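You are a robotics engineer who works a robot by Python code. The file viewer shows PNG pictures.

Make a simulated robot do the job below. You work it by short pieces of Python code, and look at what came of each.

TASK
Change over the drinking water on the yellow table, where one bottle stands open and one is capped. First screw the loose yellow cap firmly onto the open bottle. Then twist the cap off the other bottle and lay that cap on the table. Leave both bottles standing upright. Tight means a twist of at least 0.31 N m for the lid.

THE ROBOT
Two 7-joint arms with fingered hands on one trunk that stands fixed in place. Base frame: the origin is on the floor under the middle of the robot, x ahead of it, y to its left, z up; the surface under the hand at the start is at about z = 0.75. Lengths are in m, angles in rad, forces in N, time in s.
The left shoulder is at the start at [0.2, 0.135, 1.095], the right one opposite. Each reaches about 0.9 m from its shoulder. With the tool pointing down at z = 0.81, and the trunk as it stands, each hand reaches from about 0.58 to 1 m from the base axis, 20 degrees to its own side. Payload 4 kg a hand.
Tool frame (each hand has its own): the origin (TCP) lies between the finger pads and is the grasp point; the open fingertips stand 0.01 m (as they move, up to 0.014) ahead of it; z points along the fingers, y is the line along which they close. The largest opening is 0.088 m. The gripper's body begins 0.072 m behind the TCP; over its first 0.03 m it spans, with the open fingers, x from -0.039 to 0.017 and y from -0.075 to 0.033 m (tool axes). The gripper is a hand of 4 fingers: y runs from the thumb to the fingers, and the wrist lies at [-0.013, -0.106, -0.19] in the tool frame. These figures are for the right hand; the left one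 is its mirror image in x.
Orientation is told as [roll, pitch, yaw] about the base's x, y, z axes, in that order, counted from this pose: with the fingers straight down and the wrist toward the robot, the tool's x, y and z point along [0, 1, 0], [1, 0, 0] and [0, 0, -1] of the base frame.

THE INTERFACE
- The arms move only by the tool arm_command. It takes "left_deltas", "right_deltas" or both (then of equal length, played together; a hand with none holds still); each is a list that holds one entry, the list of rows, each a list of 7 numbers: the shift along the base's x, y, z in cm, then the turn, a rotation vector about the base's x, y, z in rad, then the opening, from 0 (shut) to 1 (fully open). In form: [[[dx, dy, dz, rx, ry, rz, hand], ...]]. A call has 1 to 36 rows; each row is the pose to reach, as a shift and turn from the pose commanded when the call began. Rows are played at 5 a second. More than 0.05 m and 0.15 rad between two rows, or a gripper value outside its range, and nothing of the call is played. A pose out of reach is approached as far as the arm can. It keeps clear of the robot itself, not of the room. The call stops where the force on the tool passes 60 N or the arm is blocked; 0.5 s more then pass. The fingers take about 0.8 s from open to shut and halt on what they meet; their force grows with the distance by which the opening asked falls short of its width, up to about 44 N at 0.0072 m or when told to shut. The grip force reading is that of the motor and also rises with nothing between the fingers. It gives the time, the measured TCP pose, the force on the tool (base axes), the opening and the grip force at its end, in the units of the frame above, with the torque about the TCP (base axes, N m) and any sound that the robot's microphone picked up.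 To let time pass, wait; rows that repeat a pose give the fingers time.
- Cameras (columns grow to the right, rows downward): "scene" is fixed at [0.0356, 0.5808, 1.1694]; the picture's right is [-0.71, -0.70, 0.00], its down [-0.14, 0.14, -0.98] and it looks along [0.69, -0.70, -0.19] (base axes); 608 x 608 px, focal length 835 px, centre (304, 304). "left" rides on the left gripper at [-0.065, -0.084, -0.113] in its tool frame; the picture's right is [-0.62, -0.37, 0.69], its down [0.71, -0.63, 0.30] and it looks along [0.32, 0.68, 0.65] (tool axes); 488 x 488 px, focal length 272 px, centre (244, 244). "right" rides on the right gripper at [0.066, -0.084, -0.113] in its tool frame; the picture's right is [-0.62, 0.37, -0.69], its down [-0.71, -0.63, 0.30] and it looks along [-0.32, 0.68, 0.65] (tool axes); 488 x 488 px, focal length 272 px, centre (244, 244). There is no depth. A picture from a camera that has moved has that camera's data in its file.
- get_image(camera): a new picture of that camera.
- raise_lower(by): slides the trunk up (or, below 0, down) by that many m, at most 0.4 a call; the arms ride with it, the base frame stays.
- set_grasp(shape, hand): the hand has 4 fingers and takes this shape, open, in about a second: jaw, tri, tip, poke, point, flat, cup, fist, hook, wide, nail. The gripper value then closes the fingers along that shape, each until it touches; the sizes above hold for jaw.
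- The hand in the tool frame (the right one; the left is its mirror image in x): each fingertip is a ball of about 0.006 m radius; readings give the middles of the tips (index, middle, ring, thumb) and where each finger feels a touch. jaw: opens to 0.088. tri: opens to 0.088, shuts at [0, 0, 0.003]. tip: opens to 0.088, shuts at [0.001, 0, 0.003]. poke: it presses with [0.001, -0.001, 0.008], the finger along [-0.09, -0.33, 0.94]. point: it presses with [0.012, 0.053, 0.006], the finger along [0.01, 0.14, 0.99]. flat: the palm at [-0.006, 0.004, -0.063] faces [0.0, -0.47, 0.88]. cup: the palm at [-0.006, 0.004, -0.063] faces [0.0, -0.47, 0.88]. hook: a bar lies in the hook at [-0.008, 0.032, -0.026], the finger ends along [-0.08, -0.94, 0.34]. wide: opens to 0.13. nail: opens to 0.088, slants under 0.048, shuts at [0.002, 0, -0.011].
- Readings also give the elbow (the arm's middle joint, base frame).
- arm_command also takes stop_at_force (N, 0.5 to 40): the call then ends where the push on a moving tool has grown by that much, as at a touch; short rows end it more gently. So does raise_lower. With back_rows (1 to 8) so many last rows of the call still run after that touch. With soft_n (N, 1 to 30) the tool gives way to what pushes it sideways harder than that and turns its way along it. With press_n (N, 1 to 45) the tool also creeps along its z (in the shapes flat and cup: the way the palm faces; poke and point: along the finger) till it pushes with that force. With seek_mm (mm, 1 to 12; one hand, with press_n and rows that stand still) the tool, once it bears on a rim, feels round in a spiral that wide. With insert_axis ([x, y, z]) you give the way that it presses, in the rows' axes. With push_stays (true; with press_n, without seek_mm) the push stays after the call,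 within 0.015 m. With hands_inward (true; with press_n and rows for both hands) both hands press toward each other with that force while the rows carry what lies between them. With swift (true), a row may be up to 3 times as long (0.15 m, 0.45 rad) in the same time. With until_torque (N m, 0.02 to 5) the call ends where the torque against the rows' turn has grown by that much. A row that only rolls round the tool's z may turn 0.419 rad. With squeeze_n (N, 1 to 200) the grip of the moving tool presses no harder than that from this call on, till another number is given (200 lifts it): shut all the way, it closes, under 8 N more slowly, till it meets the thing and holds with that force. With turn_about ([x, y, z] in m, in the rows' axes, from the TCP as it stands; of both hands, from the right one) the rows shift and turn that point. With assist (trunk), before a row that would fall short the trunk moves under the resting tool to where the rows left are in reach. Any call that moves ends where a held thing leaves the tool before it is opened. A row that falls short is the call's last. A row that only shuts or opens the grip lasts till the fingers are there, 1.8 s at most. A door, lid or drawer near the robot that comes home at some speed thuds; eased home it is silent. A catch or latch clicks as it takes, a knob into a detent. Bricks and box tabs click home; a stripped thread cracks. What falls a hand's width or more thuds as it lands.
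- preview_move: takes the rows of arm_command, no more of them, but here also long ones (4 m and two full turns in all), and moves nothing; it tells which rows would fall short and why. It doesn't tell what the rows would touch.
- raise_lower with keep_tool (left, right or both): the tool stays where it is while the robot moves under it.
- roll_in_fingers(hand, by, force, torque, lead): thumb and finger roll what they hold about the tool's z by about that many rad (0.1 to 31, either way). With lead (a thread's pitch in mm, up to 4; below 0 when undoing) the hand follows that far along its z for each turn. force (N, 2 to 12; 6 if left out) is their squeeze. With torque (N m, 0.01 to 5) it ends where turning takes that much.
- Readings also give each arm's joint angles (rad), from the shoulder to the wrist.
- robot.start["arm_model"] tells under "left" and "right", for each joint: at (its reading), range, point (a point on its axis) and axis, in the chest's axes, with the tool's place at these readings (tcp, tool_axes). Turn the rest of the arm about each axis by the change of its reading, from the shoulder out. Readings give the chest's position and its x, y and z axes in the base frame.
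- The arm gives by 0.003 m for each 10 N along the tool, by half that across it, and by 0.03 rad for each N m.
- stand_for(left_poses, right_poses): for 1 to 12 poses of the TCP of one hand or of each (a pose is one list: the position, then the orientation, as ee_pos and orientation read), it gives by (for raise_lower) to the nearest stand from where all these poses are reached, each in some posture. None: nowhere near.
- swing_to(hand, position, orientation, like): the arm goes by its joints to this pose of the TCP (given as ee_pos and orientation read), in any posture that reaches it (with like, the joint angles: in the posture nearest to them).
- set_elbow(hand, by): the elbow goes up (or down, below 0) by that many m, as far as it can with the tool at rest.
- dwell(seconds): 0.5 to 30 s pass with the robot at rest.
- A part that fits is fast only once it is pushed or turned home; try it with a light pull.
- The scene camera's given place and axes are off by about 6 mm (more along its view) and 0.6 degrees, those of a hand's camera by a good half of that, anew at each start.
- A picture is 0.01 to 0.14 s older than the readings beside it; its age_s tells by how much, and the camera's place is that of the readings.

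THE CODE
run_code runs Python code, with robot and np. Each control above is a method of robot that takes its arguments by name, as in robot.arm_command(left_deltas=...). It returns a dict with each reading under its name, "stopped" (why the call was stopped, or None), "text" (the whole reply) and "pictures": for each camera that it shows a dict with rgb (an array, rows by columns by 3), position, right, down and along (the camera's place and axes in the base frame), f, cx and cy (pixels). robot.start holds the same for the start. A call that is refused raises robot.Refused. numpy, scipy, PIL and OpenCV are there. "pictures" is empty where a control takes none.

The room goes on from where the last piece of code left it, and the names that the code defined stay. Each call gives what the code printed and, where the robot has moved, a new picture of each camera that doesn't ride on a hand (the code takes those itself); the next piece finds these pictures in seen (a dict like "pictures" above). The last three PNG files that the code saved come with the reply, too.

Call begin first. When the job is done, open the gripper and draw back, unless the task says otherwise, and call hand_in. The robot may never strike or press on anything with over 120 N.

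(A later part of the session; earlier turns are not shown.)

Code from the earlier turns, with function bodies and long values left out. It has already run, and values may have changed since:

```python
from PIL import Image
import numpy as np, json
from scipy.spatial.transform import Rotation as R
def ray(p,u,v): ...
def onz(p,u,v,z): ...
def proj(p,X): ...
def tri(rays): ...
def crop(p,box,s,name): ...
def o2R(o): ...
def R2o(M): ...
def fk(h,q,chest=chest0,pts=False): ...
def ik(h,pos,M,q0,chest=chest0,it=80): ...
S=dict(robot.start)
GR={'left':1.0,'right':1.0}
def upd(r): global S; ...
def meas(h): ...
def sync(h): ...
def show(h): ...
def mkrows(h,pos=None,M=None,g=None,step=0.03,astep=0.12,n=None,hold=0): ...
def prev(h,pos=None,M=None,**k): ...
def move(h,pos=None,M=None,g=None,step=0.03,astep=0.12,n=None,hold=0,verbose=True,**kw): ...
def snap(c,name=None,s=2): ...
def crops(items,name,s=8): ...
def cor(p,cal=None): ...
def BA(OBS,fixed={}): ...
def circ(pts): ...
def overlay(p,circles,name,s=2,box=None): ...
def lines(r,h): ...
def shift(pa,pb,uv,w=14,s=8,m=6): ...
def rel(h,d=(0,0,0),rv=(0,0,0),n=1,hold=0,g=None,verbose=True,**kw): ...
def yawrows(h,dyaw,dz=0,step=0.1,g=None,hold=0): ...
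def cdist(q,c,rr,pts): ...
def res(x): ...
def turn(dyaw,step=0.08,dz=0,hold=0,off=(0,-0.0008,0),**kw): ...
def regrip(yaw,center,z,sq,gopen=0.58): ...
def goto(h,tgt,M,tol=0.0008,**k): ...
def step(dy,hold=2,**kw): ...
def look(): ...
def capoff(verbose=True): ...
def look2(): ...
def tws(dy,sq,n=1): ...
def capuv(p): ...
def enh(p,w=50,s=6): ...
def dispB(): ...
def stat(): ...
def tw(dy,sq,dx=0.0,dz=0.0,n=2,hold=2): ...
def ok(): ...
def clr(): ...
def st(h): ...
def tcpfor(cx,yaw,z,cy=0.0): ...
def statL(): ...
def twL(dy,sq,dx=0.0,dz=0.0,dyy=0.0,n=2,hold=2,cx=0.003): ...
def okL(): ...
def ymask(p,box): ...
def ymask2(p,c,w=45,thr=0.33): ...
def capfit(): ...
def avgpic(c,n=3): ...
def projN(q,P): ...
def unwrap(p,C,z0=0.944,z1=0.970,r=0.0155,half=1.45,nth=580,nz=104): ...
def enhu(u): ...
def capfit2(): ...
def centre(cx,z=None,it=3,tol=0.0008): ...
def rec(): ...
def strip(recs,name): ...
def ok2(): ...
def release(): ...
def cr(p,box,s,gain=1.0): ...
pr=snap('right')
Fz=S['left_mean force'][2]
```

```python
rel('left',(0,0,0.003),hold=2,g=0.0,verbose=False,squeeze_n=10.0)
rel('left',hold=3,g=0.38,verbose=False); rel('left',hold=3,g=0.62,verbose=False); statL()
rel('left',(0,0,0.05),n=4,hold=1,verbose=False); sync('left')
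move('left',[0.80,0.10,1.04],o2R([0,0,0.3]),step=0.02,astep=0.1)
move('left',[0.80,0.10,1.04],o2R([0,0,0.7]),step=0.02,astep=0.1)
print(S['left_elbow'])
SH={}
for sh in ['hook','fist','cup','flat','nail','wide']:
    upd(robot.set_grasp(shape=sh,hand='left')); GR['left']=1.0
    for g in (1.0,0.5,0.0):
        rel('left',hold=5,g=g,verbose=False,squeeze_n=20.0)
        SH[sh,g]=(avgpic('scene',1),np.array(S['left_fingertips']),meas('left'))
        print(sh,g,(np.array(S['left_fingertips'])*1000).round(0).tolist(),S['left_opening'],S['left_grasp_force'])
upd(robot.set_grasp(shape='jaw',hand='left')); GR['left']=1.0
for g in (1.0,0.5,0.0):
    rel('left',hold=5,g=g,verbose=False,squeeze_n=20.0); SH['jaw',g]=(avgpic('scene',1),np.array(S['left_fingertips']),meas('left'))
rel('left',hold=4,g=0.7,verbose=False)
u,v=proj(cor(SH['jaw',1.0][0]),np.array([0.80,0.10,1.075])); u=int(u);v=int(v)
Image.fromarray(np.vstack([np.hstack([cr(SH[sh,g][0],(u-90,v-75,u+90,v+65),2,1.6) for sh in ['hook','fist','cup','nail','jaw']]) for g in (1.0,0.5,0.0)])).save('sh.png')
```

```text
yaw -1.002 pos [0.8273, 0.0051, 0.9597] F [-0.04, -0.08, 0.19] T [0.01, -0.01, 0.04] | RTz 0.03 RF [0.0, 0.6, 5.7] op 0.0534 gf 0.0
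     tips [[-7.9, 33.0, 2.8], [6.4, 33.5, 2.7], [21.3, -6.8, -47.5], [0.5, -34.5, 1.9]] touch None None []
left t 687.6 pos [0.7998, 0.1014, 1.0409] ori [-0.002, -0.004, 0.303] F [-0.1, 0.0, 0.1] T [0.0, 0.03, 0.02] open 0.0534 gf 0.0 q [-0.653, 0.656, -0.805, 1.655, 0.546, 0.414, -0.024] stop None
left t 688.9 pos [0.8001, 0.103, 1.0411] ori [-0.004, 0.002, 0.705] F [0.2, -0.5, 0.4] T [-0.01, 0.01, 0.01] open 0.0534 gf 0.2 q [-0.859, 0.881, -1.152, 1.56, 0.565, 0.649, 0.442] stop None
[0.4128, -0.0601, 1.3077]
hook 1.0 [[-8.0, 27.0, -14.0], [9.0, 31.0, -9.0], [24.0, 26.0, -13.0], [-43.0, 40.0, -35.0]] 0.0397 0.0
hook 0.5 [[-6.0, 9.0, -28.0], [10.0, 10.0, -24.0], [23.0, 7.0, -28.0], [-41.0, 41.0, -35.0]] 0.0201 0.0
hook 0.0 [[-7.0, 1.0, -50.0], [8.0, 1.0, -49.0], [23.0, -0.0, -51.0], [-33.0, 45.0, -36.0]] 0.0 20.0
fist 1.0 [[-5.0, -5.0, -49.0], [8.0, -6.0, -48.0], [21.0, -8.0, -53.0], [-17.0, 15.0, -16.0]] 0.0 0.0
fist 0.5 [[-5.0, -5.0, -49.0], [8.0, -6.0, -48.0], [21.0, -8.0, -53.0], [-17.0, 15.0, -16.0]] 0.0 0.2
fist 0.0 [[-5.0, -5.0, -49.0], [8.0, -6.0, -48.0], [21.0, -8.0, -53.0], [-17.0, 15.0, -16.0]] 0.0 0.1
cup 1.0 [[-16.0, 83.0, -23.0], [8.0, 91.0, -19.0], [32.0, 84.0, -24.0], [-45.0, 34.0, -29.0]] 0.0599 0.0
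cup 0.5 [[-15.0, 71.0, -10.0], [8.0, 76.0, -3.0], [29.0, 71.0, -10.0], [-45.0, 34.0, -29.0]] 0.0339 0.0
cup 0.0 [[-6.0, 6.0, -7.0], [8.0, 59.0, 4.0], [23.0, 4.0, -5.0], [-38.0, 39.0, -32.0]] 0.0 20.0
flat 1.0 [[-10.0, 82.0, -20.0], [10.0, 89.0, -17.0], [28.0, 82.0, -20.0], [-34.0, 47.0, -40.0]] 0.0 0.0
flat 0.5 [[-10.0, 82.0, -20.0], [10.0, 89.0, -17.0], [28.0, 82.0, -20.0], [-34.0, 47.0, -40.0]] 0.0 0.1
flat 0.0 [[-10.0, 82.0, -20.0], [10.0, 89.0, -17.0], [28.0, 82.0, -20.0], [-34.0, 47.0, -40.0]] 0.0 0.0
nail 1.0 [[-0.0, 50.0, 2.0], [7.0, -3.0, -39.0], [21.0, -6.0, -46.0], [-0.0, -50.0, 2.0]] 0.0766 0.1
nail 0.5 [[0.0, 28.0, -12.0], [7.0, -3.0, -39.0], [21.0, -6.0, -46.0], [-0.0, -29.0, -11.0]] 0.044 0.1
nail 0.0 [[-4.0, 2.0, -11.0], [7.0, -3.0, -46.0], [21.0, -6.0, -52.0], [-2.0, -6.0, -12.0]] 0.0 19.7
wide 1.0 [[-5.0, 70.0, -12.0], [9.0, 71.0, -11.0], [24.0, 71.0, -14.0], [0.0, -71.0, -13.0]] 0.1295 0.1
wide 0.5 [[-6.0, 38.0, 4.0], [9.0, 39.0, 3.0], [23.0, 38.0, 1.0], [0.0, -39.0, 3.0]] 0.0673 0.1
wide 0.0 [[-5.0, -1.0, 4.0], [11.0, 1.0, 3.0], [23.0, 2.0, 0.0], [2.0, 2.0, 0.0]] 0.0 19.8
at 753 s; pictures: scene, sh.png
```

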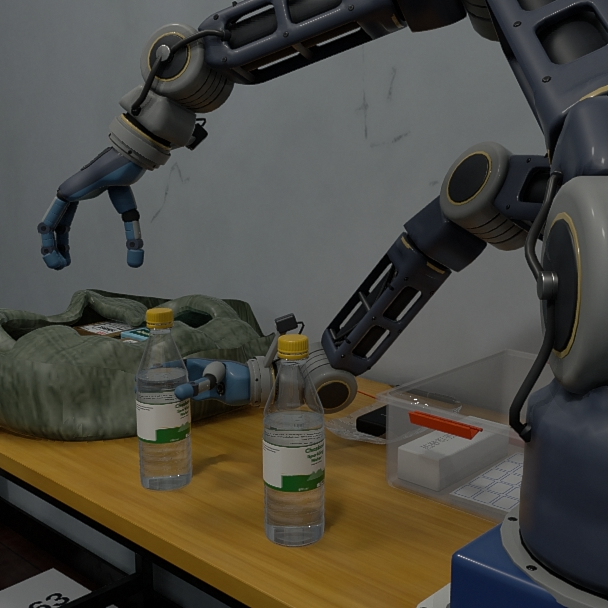

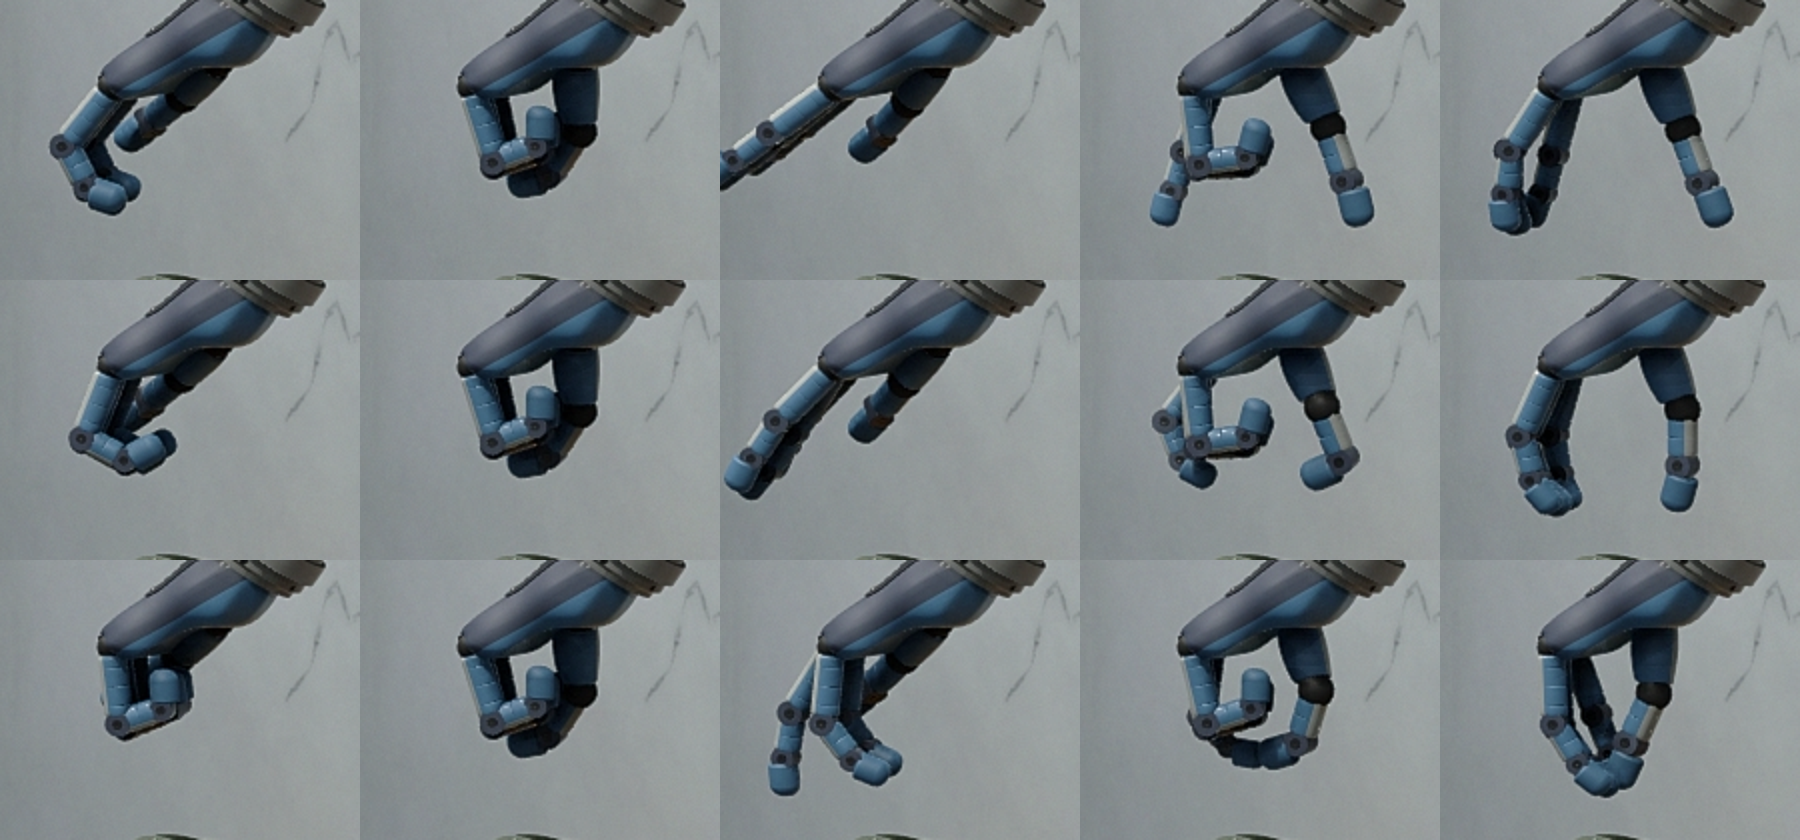

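```python
sync('left')
for yaw in (0.0,-0.8):
    move('left',[0.80,0.13,1.06],o2R([0,0,yaw]),step=0.02,astep=0.1); print(S['left_elbow'])
ML=o2R([-np.pi/2,0,-0.3])
M0=meas('left')[1]; rv=R.from_matrix(ML@M0.T).as_rotvec()
prev('left',[0.83,0.12,1.06],ML)
for k in (1,2,3):
    Mk=R.from_rotvec(rv*k/3).as_matrix()@M0
    move('left',[0.80+0.01*k,0.12,1.06],Mk,astep=0.08)
    print('elbow',S['left_elbow'],'RF',S['right_contact_force'],S['right_ee_pos'])
    if S['stopped']: break
upd(robot.set_grasp(shape='hook',hand='left')); GR['left']=1.0; sync('left')
pl=snap('left','l.png'); pr=snap('right','r.png')
```

```text
left t 754.7 pos [0.8001, 0.1283, 1.0608] ori [0.007, 0.0, -0.001] F [-0.4, -0.1, 1.0] T [0.02, 0.03, 0.03] open 0.0632 gf 0.2 q [-0.346, 0.531, -0.499, 1.644, 0.628, 0.426, -0.511] stop None
[0.4069, 0.0832, 1.3824]
left t 756.7 pos [0.7988, 0.1297, 1.0601] ori [0.002, -0.006, -0.802] F [-0.6, -0.4, -0.2] T [0.0, 0.0, -0.03] open 0.0632 gf 0.1 q [0.126, 0.609, -0.035, 1.438, 0.759, 0.833, -1.403] stop None
[0.4365, 0.1679, 1.3631]
every row is in reach
left fingertips at the last pose, as now bent (base frame): [[0.864, 0.105, 1.065], [0.864, 0.106, 1.051], [0.865, 0.108, 1.037], [0.792, 0.128, 1.06]]
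left t 758.6 pos [0.809, 0.1198, 1.0587] ori [-0.518, -0.101, -0.643] F [-0.4, -0.2, -0.5] T [0.02, 0.04, 0.0] open 0.0632 gf 0.2 q [0.269, 0.806, 0.047, 1.208, 0.944, 1.168, -1.14] stop None
elbow [0.476, 0.2065, 1.3135] RF [0.4, 0.6, 6.4] [0.8326, 0.0049, 0.8723]
left t 760.4 pos [0.8199, 0.1191, 1.0597] ori [-1.046, -0.093, -0.457] F [0.0, 0.2, 0.4] T [0.02, 0.0, 0.01] open 0.0632 gf 0.1 q [0.38, 0.995, 0.152, 1.079, 1.14, 1.358, -0.864] stop None
elbow [0.5017, 0.2496, 1.2568] RF [0.3, -1.2, 7.7] [0.8326, 0.0049, 0.8721]
left t 762.3 pos [0.8298, 0.1193, 1.0603] ori [-1.568, -0.003, -0.296] F [0.1, 0.5, 0.5] T [0.0, 0.0, 0.01] open 0.0632 gf 0.1 q [0.452, 1.127, 0.255, 1.119, 1.395, 1.424, -0.654] stop None
elbow [0.5142, 0.2749, 1.2131] RF [0.6, -0.6, 6.8] [0.8327, 0.005, 0.8722]
pic 207 left
pic 208 right
at 764 s; pictures: scene, l.png, r.png
```

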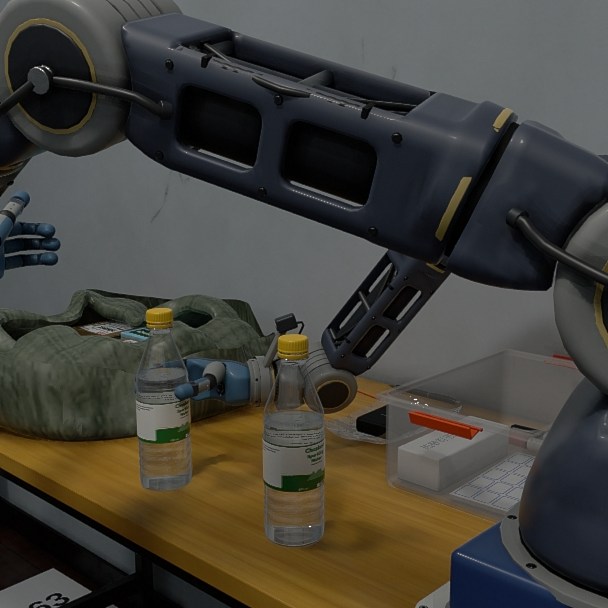

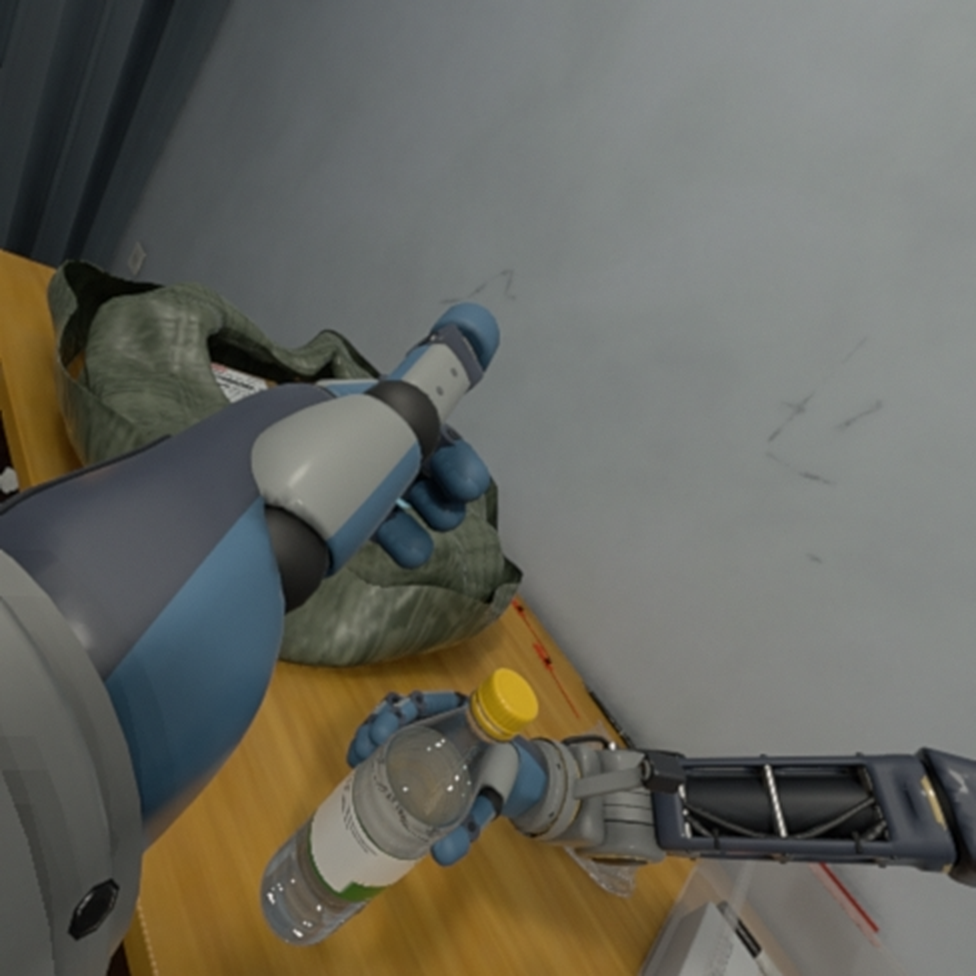

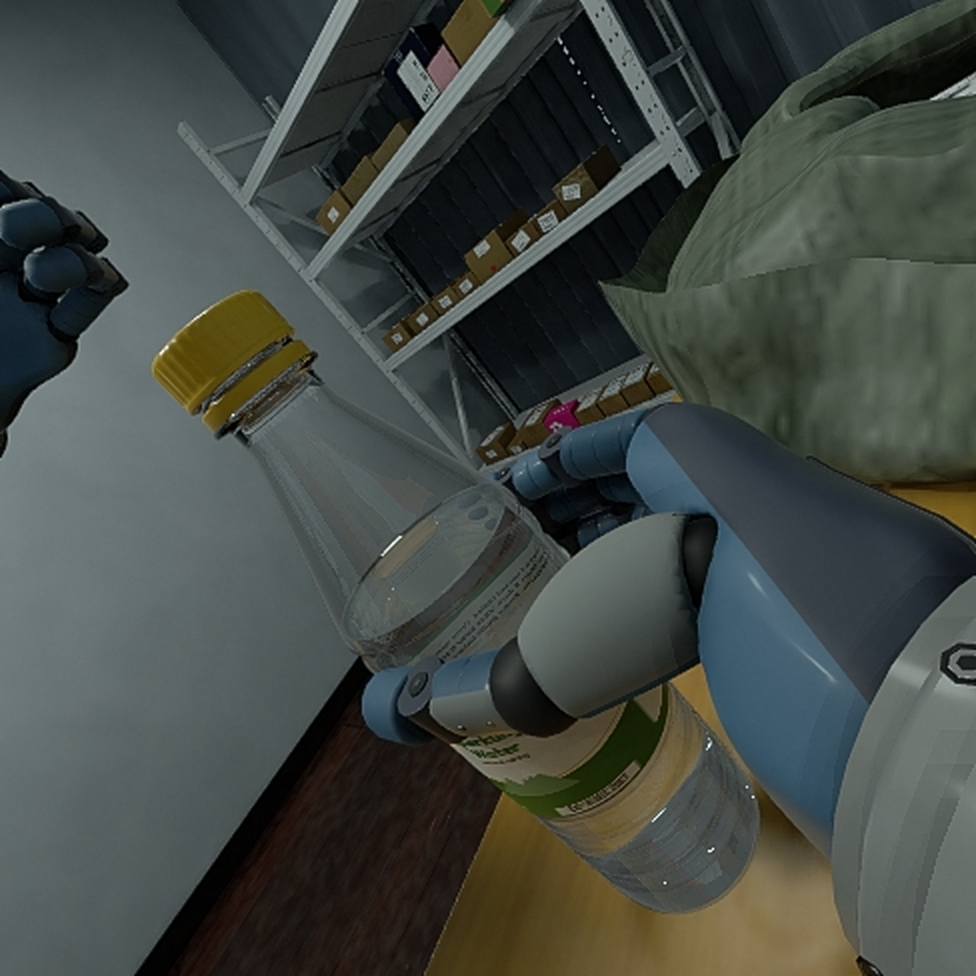

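```python
CB=np.array([0.8290,0.0055])
def hookpose(cy,cz,z,M): 
    p=np.r_[CB,0]-M[:,1]*cy-M[:,2]*cz; p[2]=z; return p
sync('left'); move('left',hookpose(0.014,-0.039,1.06,ML),ML,step=0.02)
goto('left',hookpose(0.014,-0.039,1.012,ML),ML,step=0.01,stop_at_force=2.5)
pl=snap('left','l.png'); pr=snap('right'); ps=snap('scene')
crops([(pr,(120,150),110)],'r.png',s=4); crops([(ps,(140,290),90)],'s.png',s=5)
```

```text
left t 765.9 pos [0.8056, -0.0282, 1.0592] ori [-1.57, -0.002, -0.306] F [0.2, -0.8, 0.9] T [-0.01, 0.02, 0.02] open 0.0399 gf 0.0 q [0.298, 1.007, 0.342, 1.435, 1.557, 1.204, -0.876] stop None
left t 771.1 pos [0.8052, -0.0264, 1.0104] ori [-1.57, 0.001, -0.297] F [0.8, -0.9, 0.3] T [0.0, 0.03, -0.01] open 0.0399 gf 0.1 q [0.298, 1.101, 0.34, 1.414, 1.559, 1.204, -0.951] stop None
pic 209 left
pic 210 right
pic 211 scene
crop origin 10 40 scale 4
crop origin 50 200 scale 5
at 771 s; pictures: scene, l.png, r.png, s.png
```

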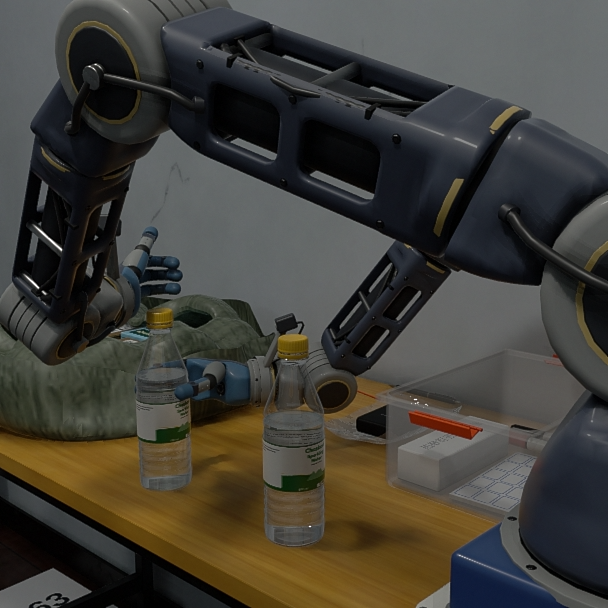

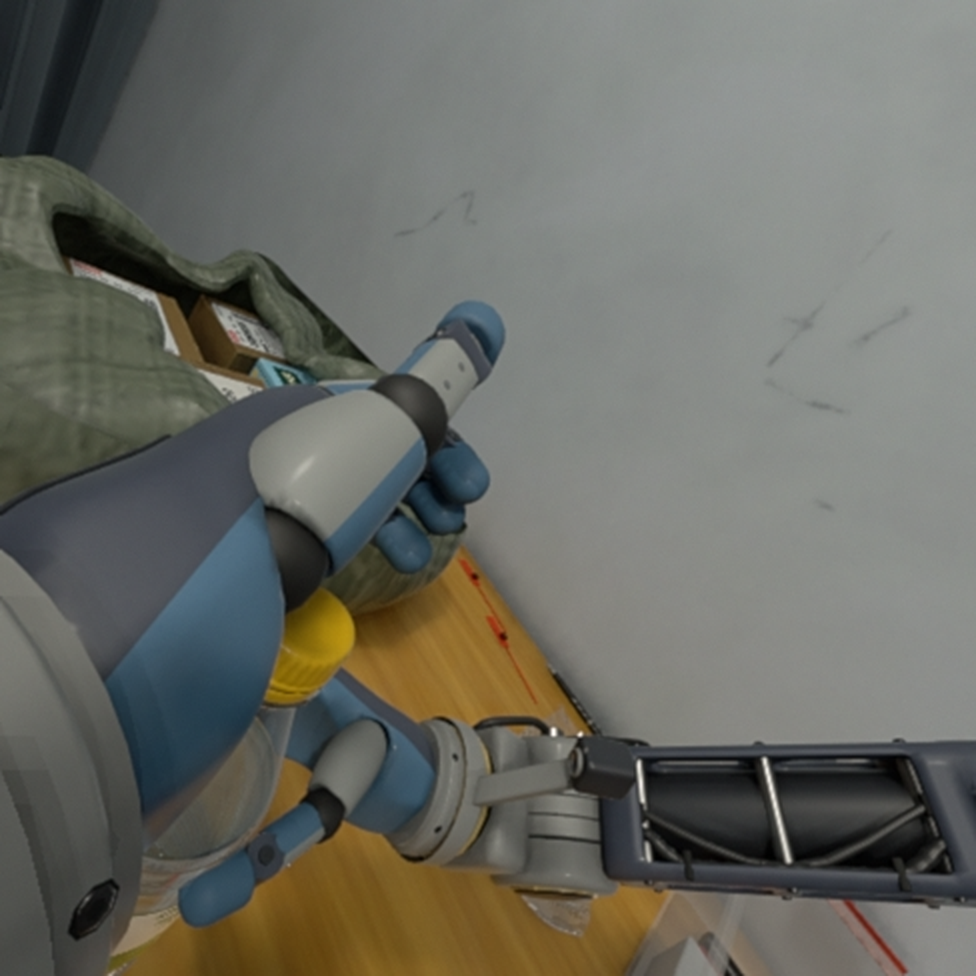

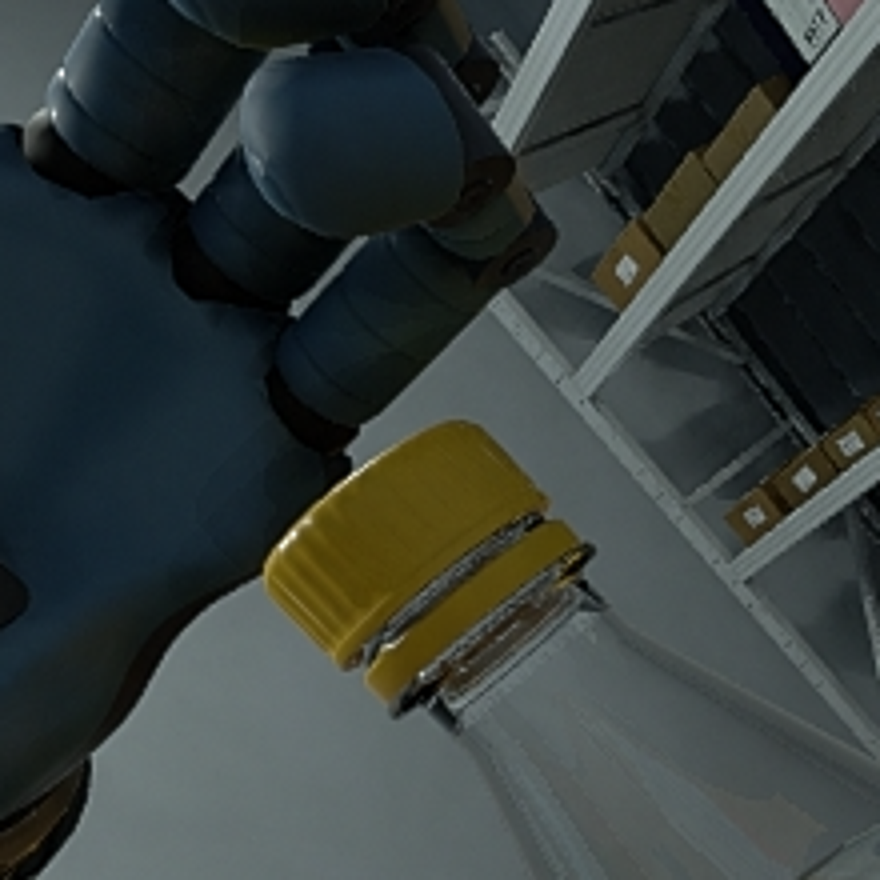

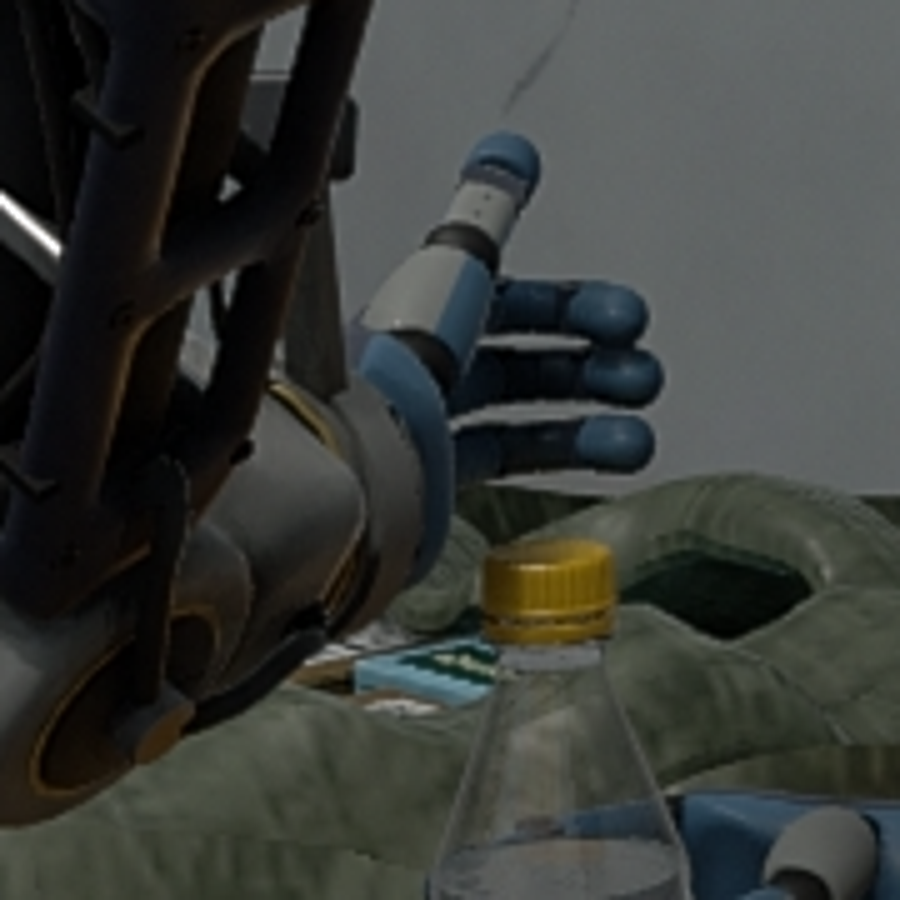

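```python
sync('left')
move('left',hookpose(0.014,-0.039,0.9845,ML),ML,step=0.004,hold=2,stop_at_force=2.0)
statL()
def capintool():
    pt,Mt=meas('left'); return (Mt.T@(np.r_[CB,0.960]-pt)).round(4)
print(capintool())
if not S['stopped']:
    Mt=meas('left')[1]; d=-(Mt[:,1]*0.2-Mt[:,2]*0.98)   # hand goes forward so the cap nears the palm
    rel('left',d*0.012,n=12,hold=1,verbose=False,stop_at_force=1.5); statL(); print(capintool())
pr=snap('right'); ps=snap('scene'); pl=snap('left','l.png')
crops([(pr,(120,170),110)],'r.png',s=4); crops([(ps,(150,310),60)],'s.png',s=7)
```

```text
left t 773.1 pos [0.8031, -0.0286, 0.9852] ori [-1.569, 0.001, -0.306] F [0.3, 0.4, 0.0] T [0.0, -0.02, 0.03] open 0.0399 gf 0.0 q [0.293, 1.157, 0.337, 1.388, 1.548, 1.213, -0.977] stop None
yaw -0.306 pos [0.8031, -0.0286, 0.9852] F [0.09, -0.05, 0.33] T [0.0, -0.02, 0.03] | RTz 0.03 RF [-0.3, 0.4, 5.7] op 0.0399 gf 0.0
     tips [[-7.1, 28.1, -13.7], [9.4, 30.8, -8.8], [24.7, 26.2, -13.1], [-40.4, 41.2, -35.0]] touch None None []
[ 0.0253  0.0144 -0.0403]
yaw -0.306 pos [0.8002, -0.0342, 0.9859] F [0.09, -0.05, 0.33] T [0.02, -0.04, 0.02] | RTz -0.02 RF [-0.5, -0.6, 2.0] op 0.0399 gf 0.0
     tips [[-7.1, 28.1, -13.7], [9.4, 30.8, -8.8], [24.7, 26.2, -13.1], [-40.4, 41.2, -35.0]] touch ['-', '-', [24.4, 25.3, -56.8], '-'] stopped in row 9 (left hand): the force on the tool changed by as much as was asked; the commanded pose now lies on the row's line, as far along as the tool got []
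[ 0.026   0.0155 -0.0465]
pic 212 right
pic 213 scene
pic 214 left
crop origin 10 60 scale 4
crop origin 90 250 scale 7
at 775 s; pictures: scene, l.png, r.png, s.png
```

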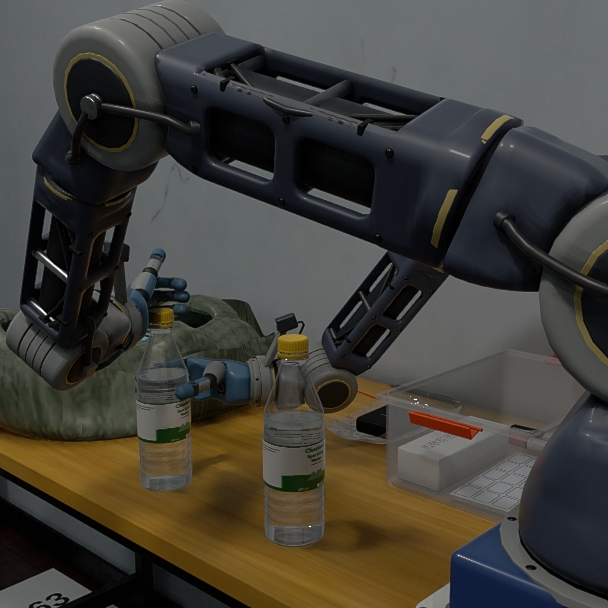

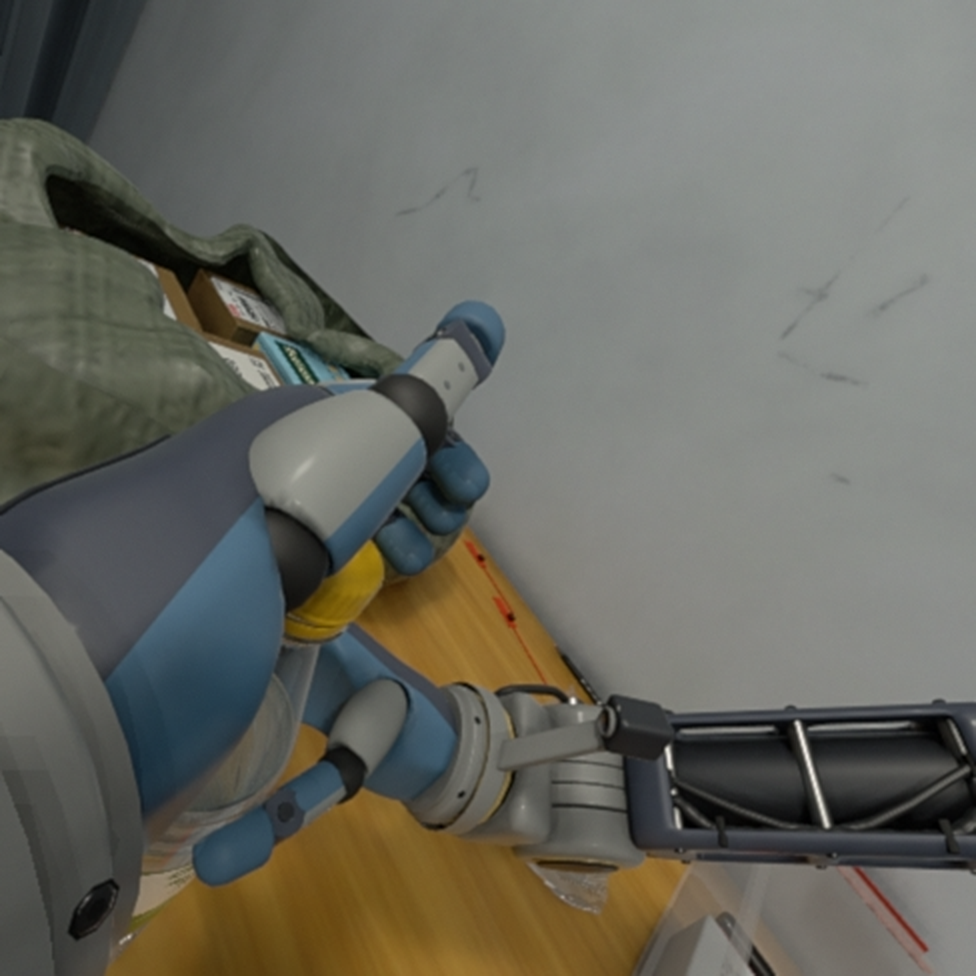

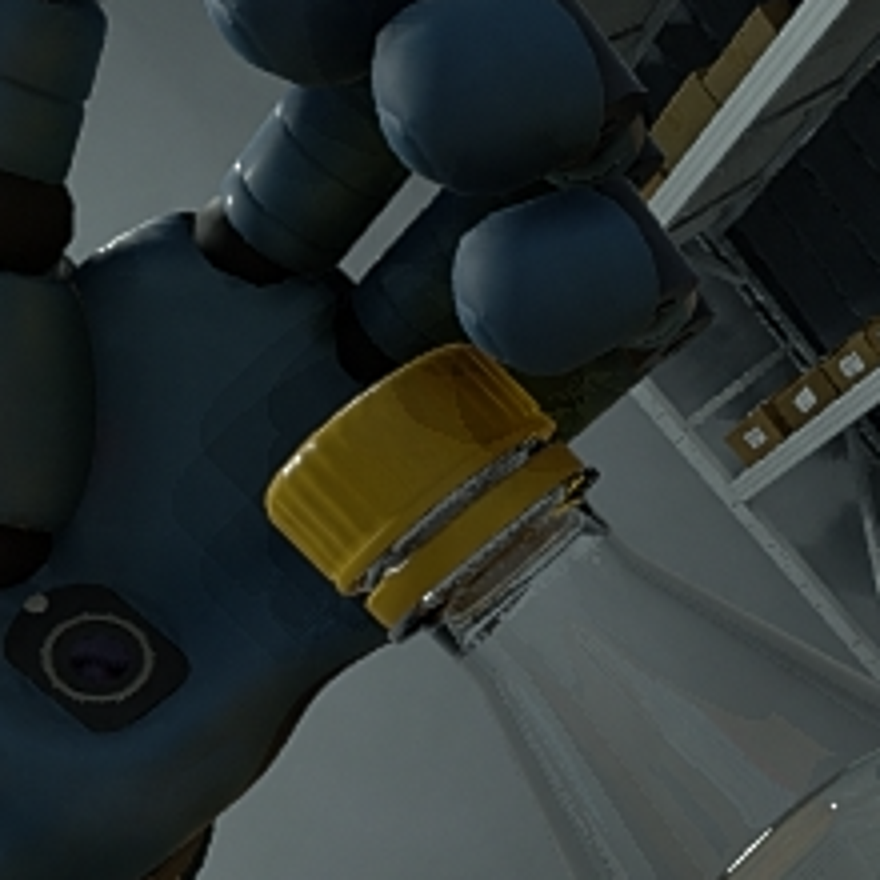

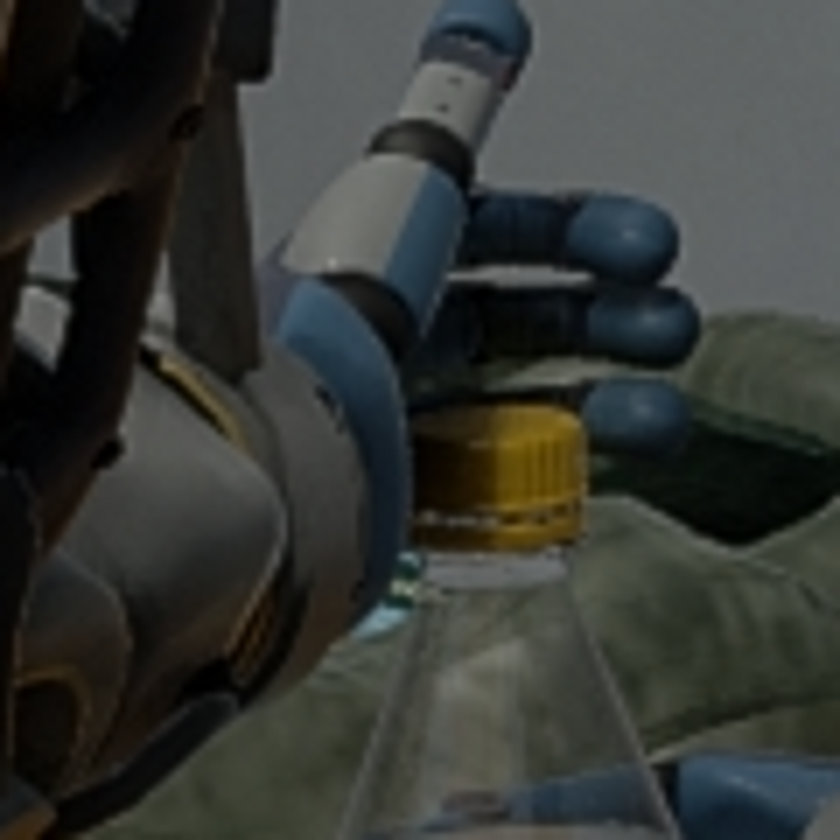

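```python
Mt=meas('left')[1]
rel('left',Mt[:,1]*0.002+np.array([0,0,-0.0025]),n=2,hold=2,verbose=False); statL(); print(capintool())
rel('right',hold=4,g=0.0,verbose=False,squeeze_n=36.0); st('right')
for i in range(5):
    if S['right_mean force'][2]>12: break
    rel('right',(0,0,-0.0015),hold=3,g=0.0,verbose=False)
st('right')
rel('left',hold=8,g=0.0,verbose=False,squeeze_n=4.0); statL(); print(capintool())
pr=snap('right'); ps=snap('scene'); pl=snap('left','l.png')
crops([(pr,(120,170),110)],'r.png',s=4); crops([(ps,(150,310),60)],'s.png',s=7)
```

```text
yaw -0.306 pos [0.8034, -0.0342, 0.9825] F [0.24, -0.01, 0.03] T [-0.03, 0.01, 0.0] | RTz -0.03 RF [1.3, -0.6, 2.5] op 0.0399 gf 0.1
     tips [[-7.1, 28.1, -13.7], [9.4, 30.8, -8.8], [24.7, 26.2, -13.1], [-40.4, 41.2, -35.0]] touch None None []
[ 0.0226  0.0125 -0.0455]
right pos [0.8314, 0.0056, 0.8723] yaw [1.576, -0.011, 0.097] F [-0.2, 0.5, 2.9] mF [0.76, 0.06, 2.91] T [0.04, -0.14, -0.01] op 0.049 gf 37.0 
   tips [[0.0037, 0.0272, 0.0026], [-0.0085, 0.0281, 0.0028], [-0.0234, 0.0271, -0.0003], [0.0007, -0.0364, 0.0026]] 
    ['right_touch: [[0.004, 0.0244, 0.0037], [-0.0084, 0.0245, 0.003], [-0.0233, 0.0254, -0.0007], [0.0001, -0.0337, -0.0016]]'] None
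right pos [0.8334, 0.0048, 0.8707] yaw [1.581, -0.013, 0.098] F [-2.1, -0.9, 13.5] mF [-1.72, -1.37, 12.52] T [0.02, -0.03, -0.05] op 0.0483 gf 36.2 
   tips [[0.0058, 0.0286, 0.0029], [-0.008, 0.028, 0.0033], [-0.0229, 0.0284, 0.0006], [0.0009, -0.0364, 0.0029]] 
    ['right_touch: [[0.0048, 0.0242, 0.0035], [-0.0078, 0.0246, 0.0032], [-0.0223, 0.0235, -0.0002], [0.0007, -0.0336, -0.0013]]'] None
yaw -0.306 pos [0.8034, -0.0341, 0.9827] F [0.4, 0.0, 0.03] T [0.04, 0.0, -0.04] | RTz 0.01 RF [-2.3, -1.3, 13.2] op 0.0139 gf 4.3
     tips [[-5.0, 1.6, -41.1], [8.5, 2.0, -39.5], [23.0, 19.1, -18.0], [-35.7, 43.7, -35.8]] touch ['-', '-', [25.1, 24.0, -55.9], '-'] None []
[ 0.0228  0.0125 -0.0454]
pic 215 right
pic 216 scene
pic 217 left
crop origin 10 60 scale 4
crop origin 90 250 scale 7
at 783 s; pictures: scene, l.png, r.png, s.png
```

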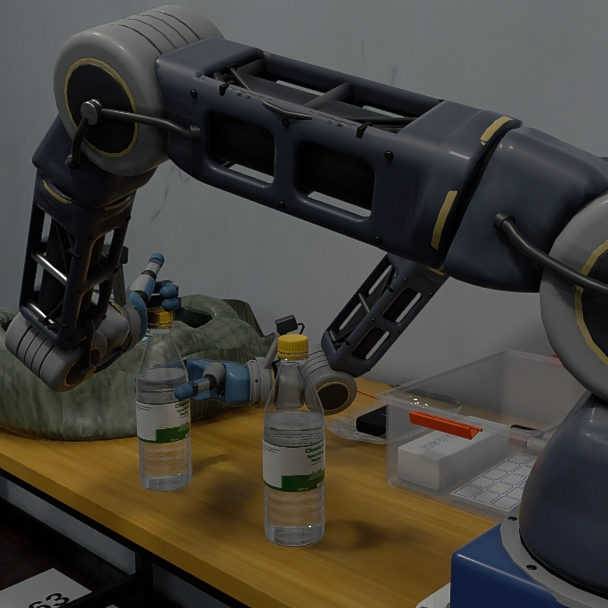

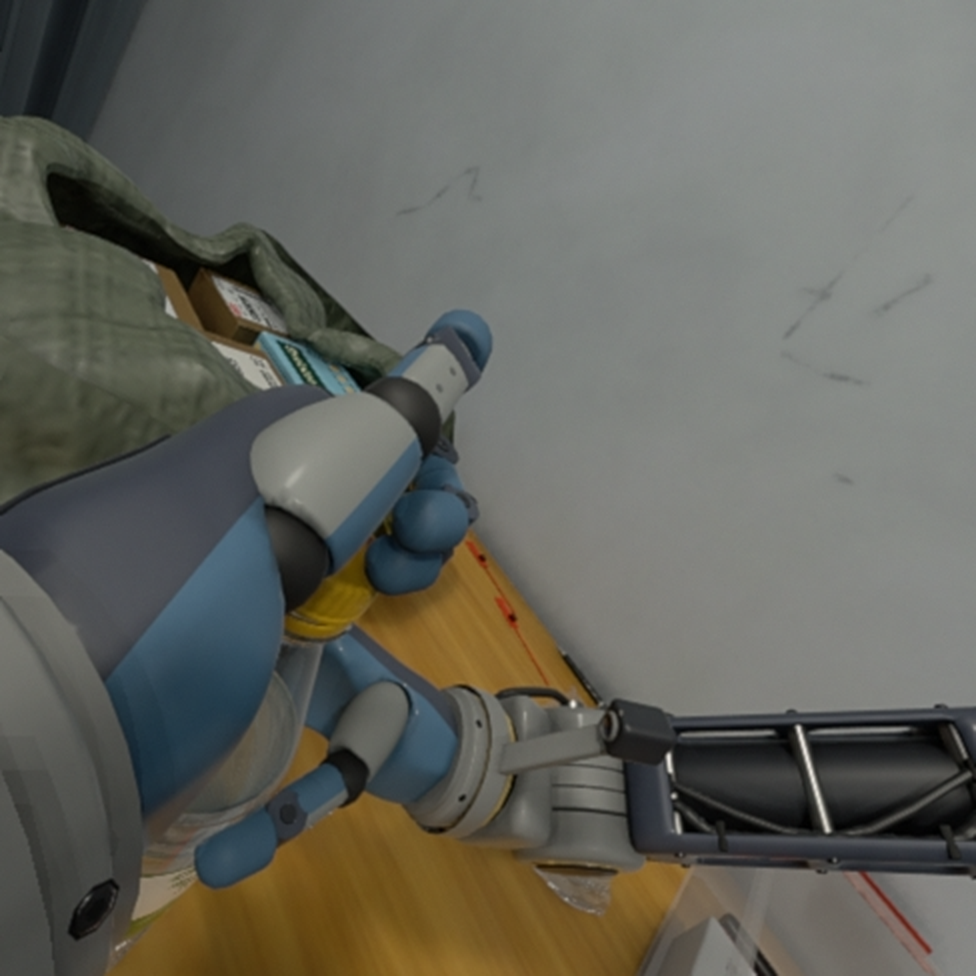

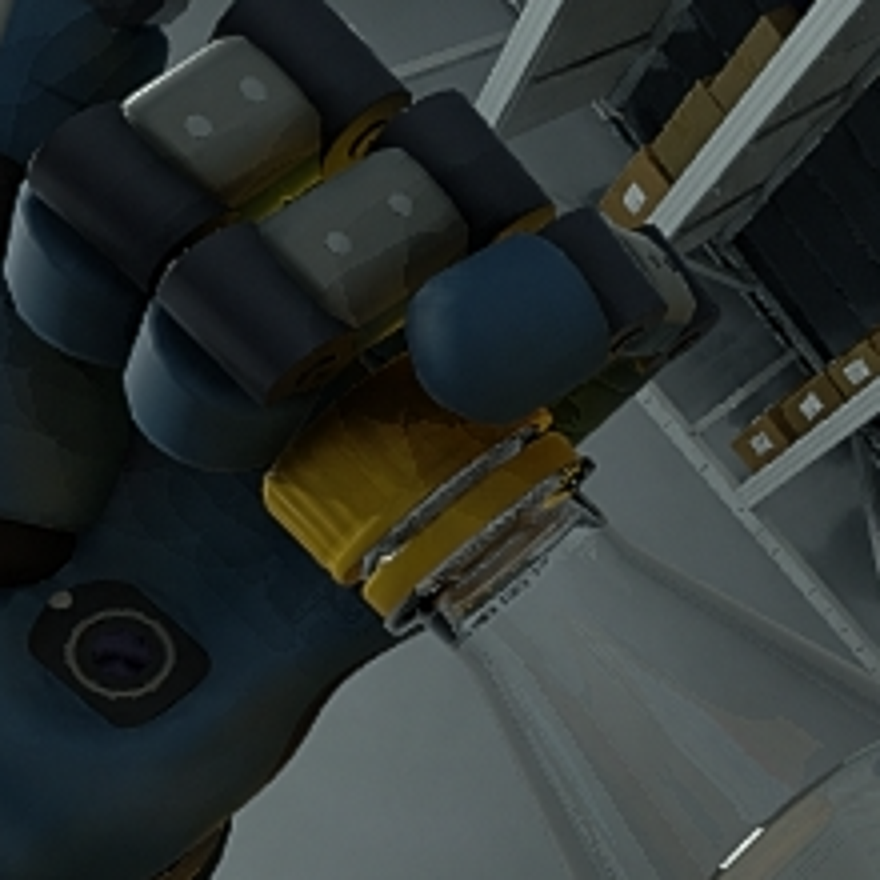

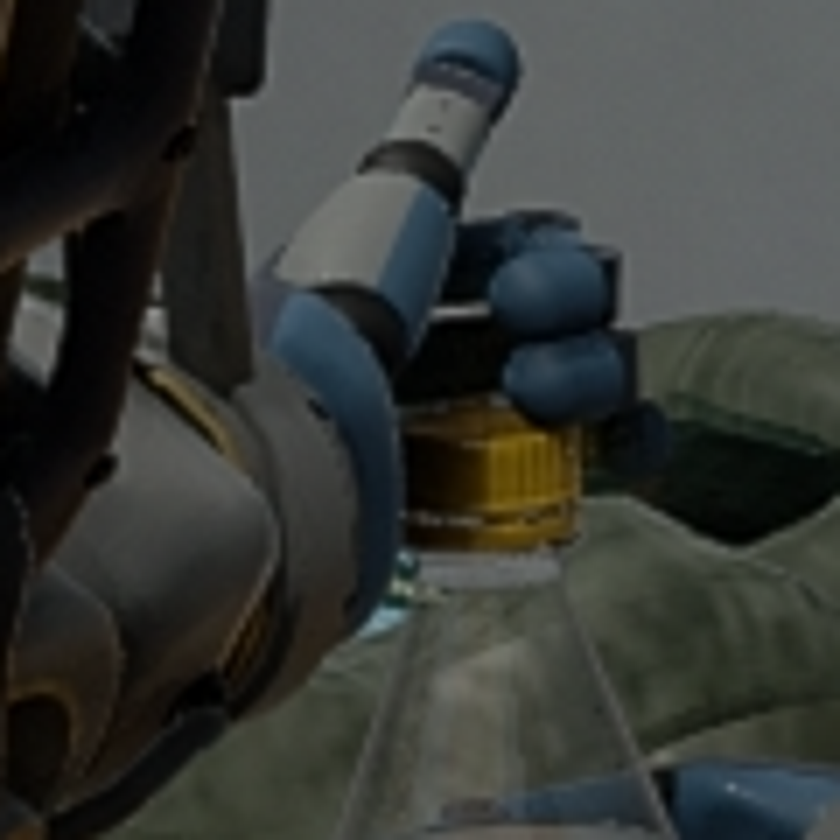

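```python
for i in range(5):
    Mt=meas('left')[1]
    rel('left',(Mt[:,1]*0.0016+Mt[:,2]*0.0010)*[1,1,0],n=1,hold=4,g=0.0,verbose=False,squeeze_n=4.0); statL(); print(capintool())
    if np.linalg.norm(S['left_mean force'])>2.0: break
pr=snap('right'); ps=snap('scene')
crops([(pr,(120,170),110)],'r.png',s=4); crops([(ps,(150,310),60)],'s.png',s=7)
```

```text
yaw -0.306 pos [0.8015, -0.0358, 0.9834] F [0.48, 0.67, 0.03] T [0.02, -0.01, 0.02] | RTz 0.03 RF [-1.2, -1.0, 12.9] op 0.0139 gf 3.9
     tips [[-5.0, 1.6, -41.1], [8.5, 2.0, -39.5], [23.0, 19.0, -19.4], [-35.2, 43.4, -36.4]] touch ['-', '-', [24.5, 22.8, -56.5], '-'] None []
[ 0.0235  0.0138 -0.0476]
yaw -0.303 pos [0.8034, -0.0368, 0.9835] F [0.04, 0.87, -0.32] T [0.03, 0.01, -0.01] | RTz 0.0 RF [-1.0, -1.1, 13.4] op 0.0139 gf 3.8
     tips [[-5.0, 1.6, -41.1], [8.5, 2.0, -39.5], [23.0, 19.0, -19.4], [-35.2, 43.4, -36.4]] touch None None []
[ 0.0236  0.0119 -0.0479]
yaw -0.303 pos [0.8046, -0.0379, 0.983] F [-0.82, 1.46, -0.37] T [0.0, -0.01, 0.04] | RTz -0.02 RF [-1.3, -0.1, 4.1] op 0.0136 gf 3.7
     tips [[-5.0, 1.6, -41.1], [8.5, 2.0, -39.5], [22.9, 18.2, -18.7], [-35.2, 43.4, -36.4]] touch None stopped in row 3 (left hand): the held thing left the tool; the commanded pose is now the measured one []
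[ 0.0231  0.0104 -0.0486]
yaw -0.303 pos [0.8059, -0.0391, 0.9832] F [-0.38, 1.0, -0.13] T [0.03, -0.01, 0.06] | RTz -0.03 RF [-0.7, -0.3, 4.7] op 0.0136 gf 4.1
     tips [[-5.0, 1.6, -41.1], [8.5, 2.0, -39.5], [22.9, 18.2, -18.7], [-35.2, 43.4, -36.4]] touch None None []
[ 0.0233  0.0088 -0.0494]
yaw -0.303 pos [0.8078, -0.0398, 0.9836] F [0.06, 1.53, -0.05] T [0.03, -0.02, 0.02] | RTz 0.0 RF [-1.1, -1.2, 4.5] op 0.0136 gf 4.1
     tips [[-5.0, 1.6, -41.1], [8.5, 2.0, -39.5], [22.9, 18.2, -18.7], [-35.2, 43.4, -36.4]] touch None None []
[ 0.0237  0.0068 -0.0495]
pic 218 right
pic 219 scene
crop origin 10 60 scale 4
crop origin 90 250 scale 7
at 789 s; pictures: scene, r.png, s.png
```

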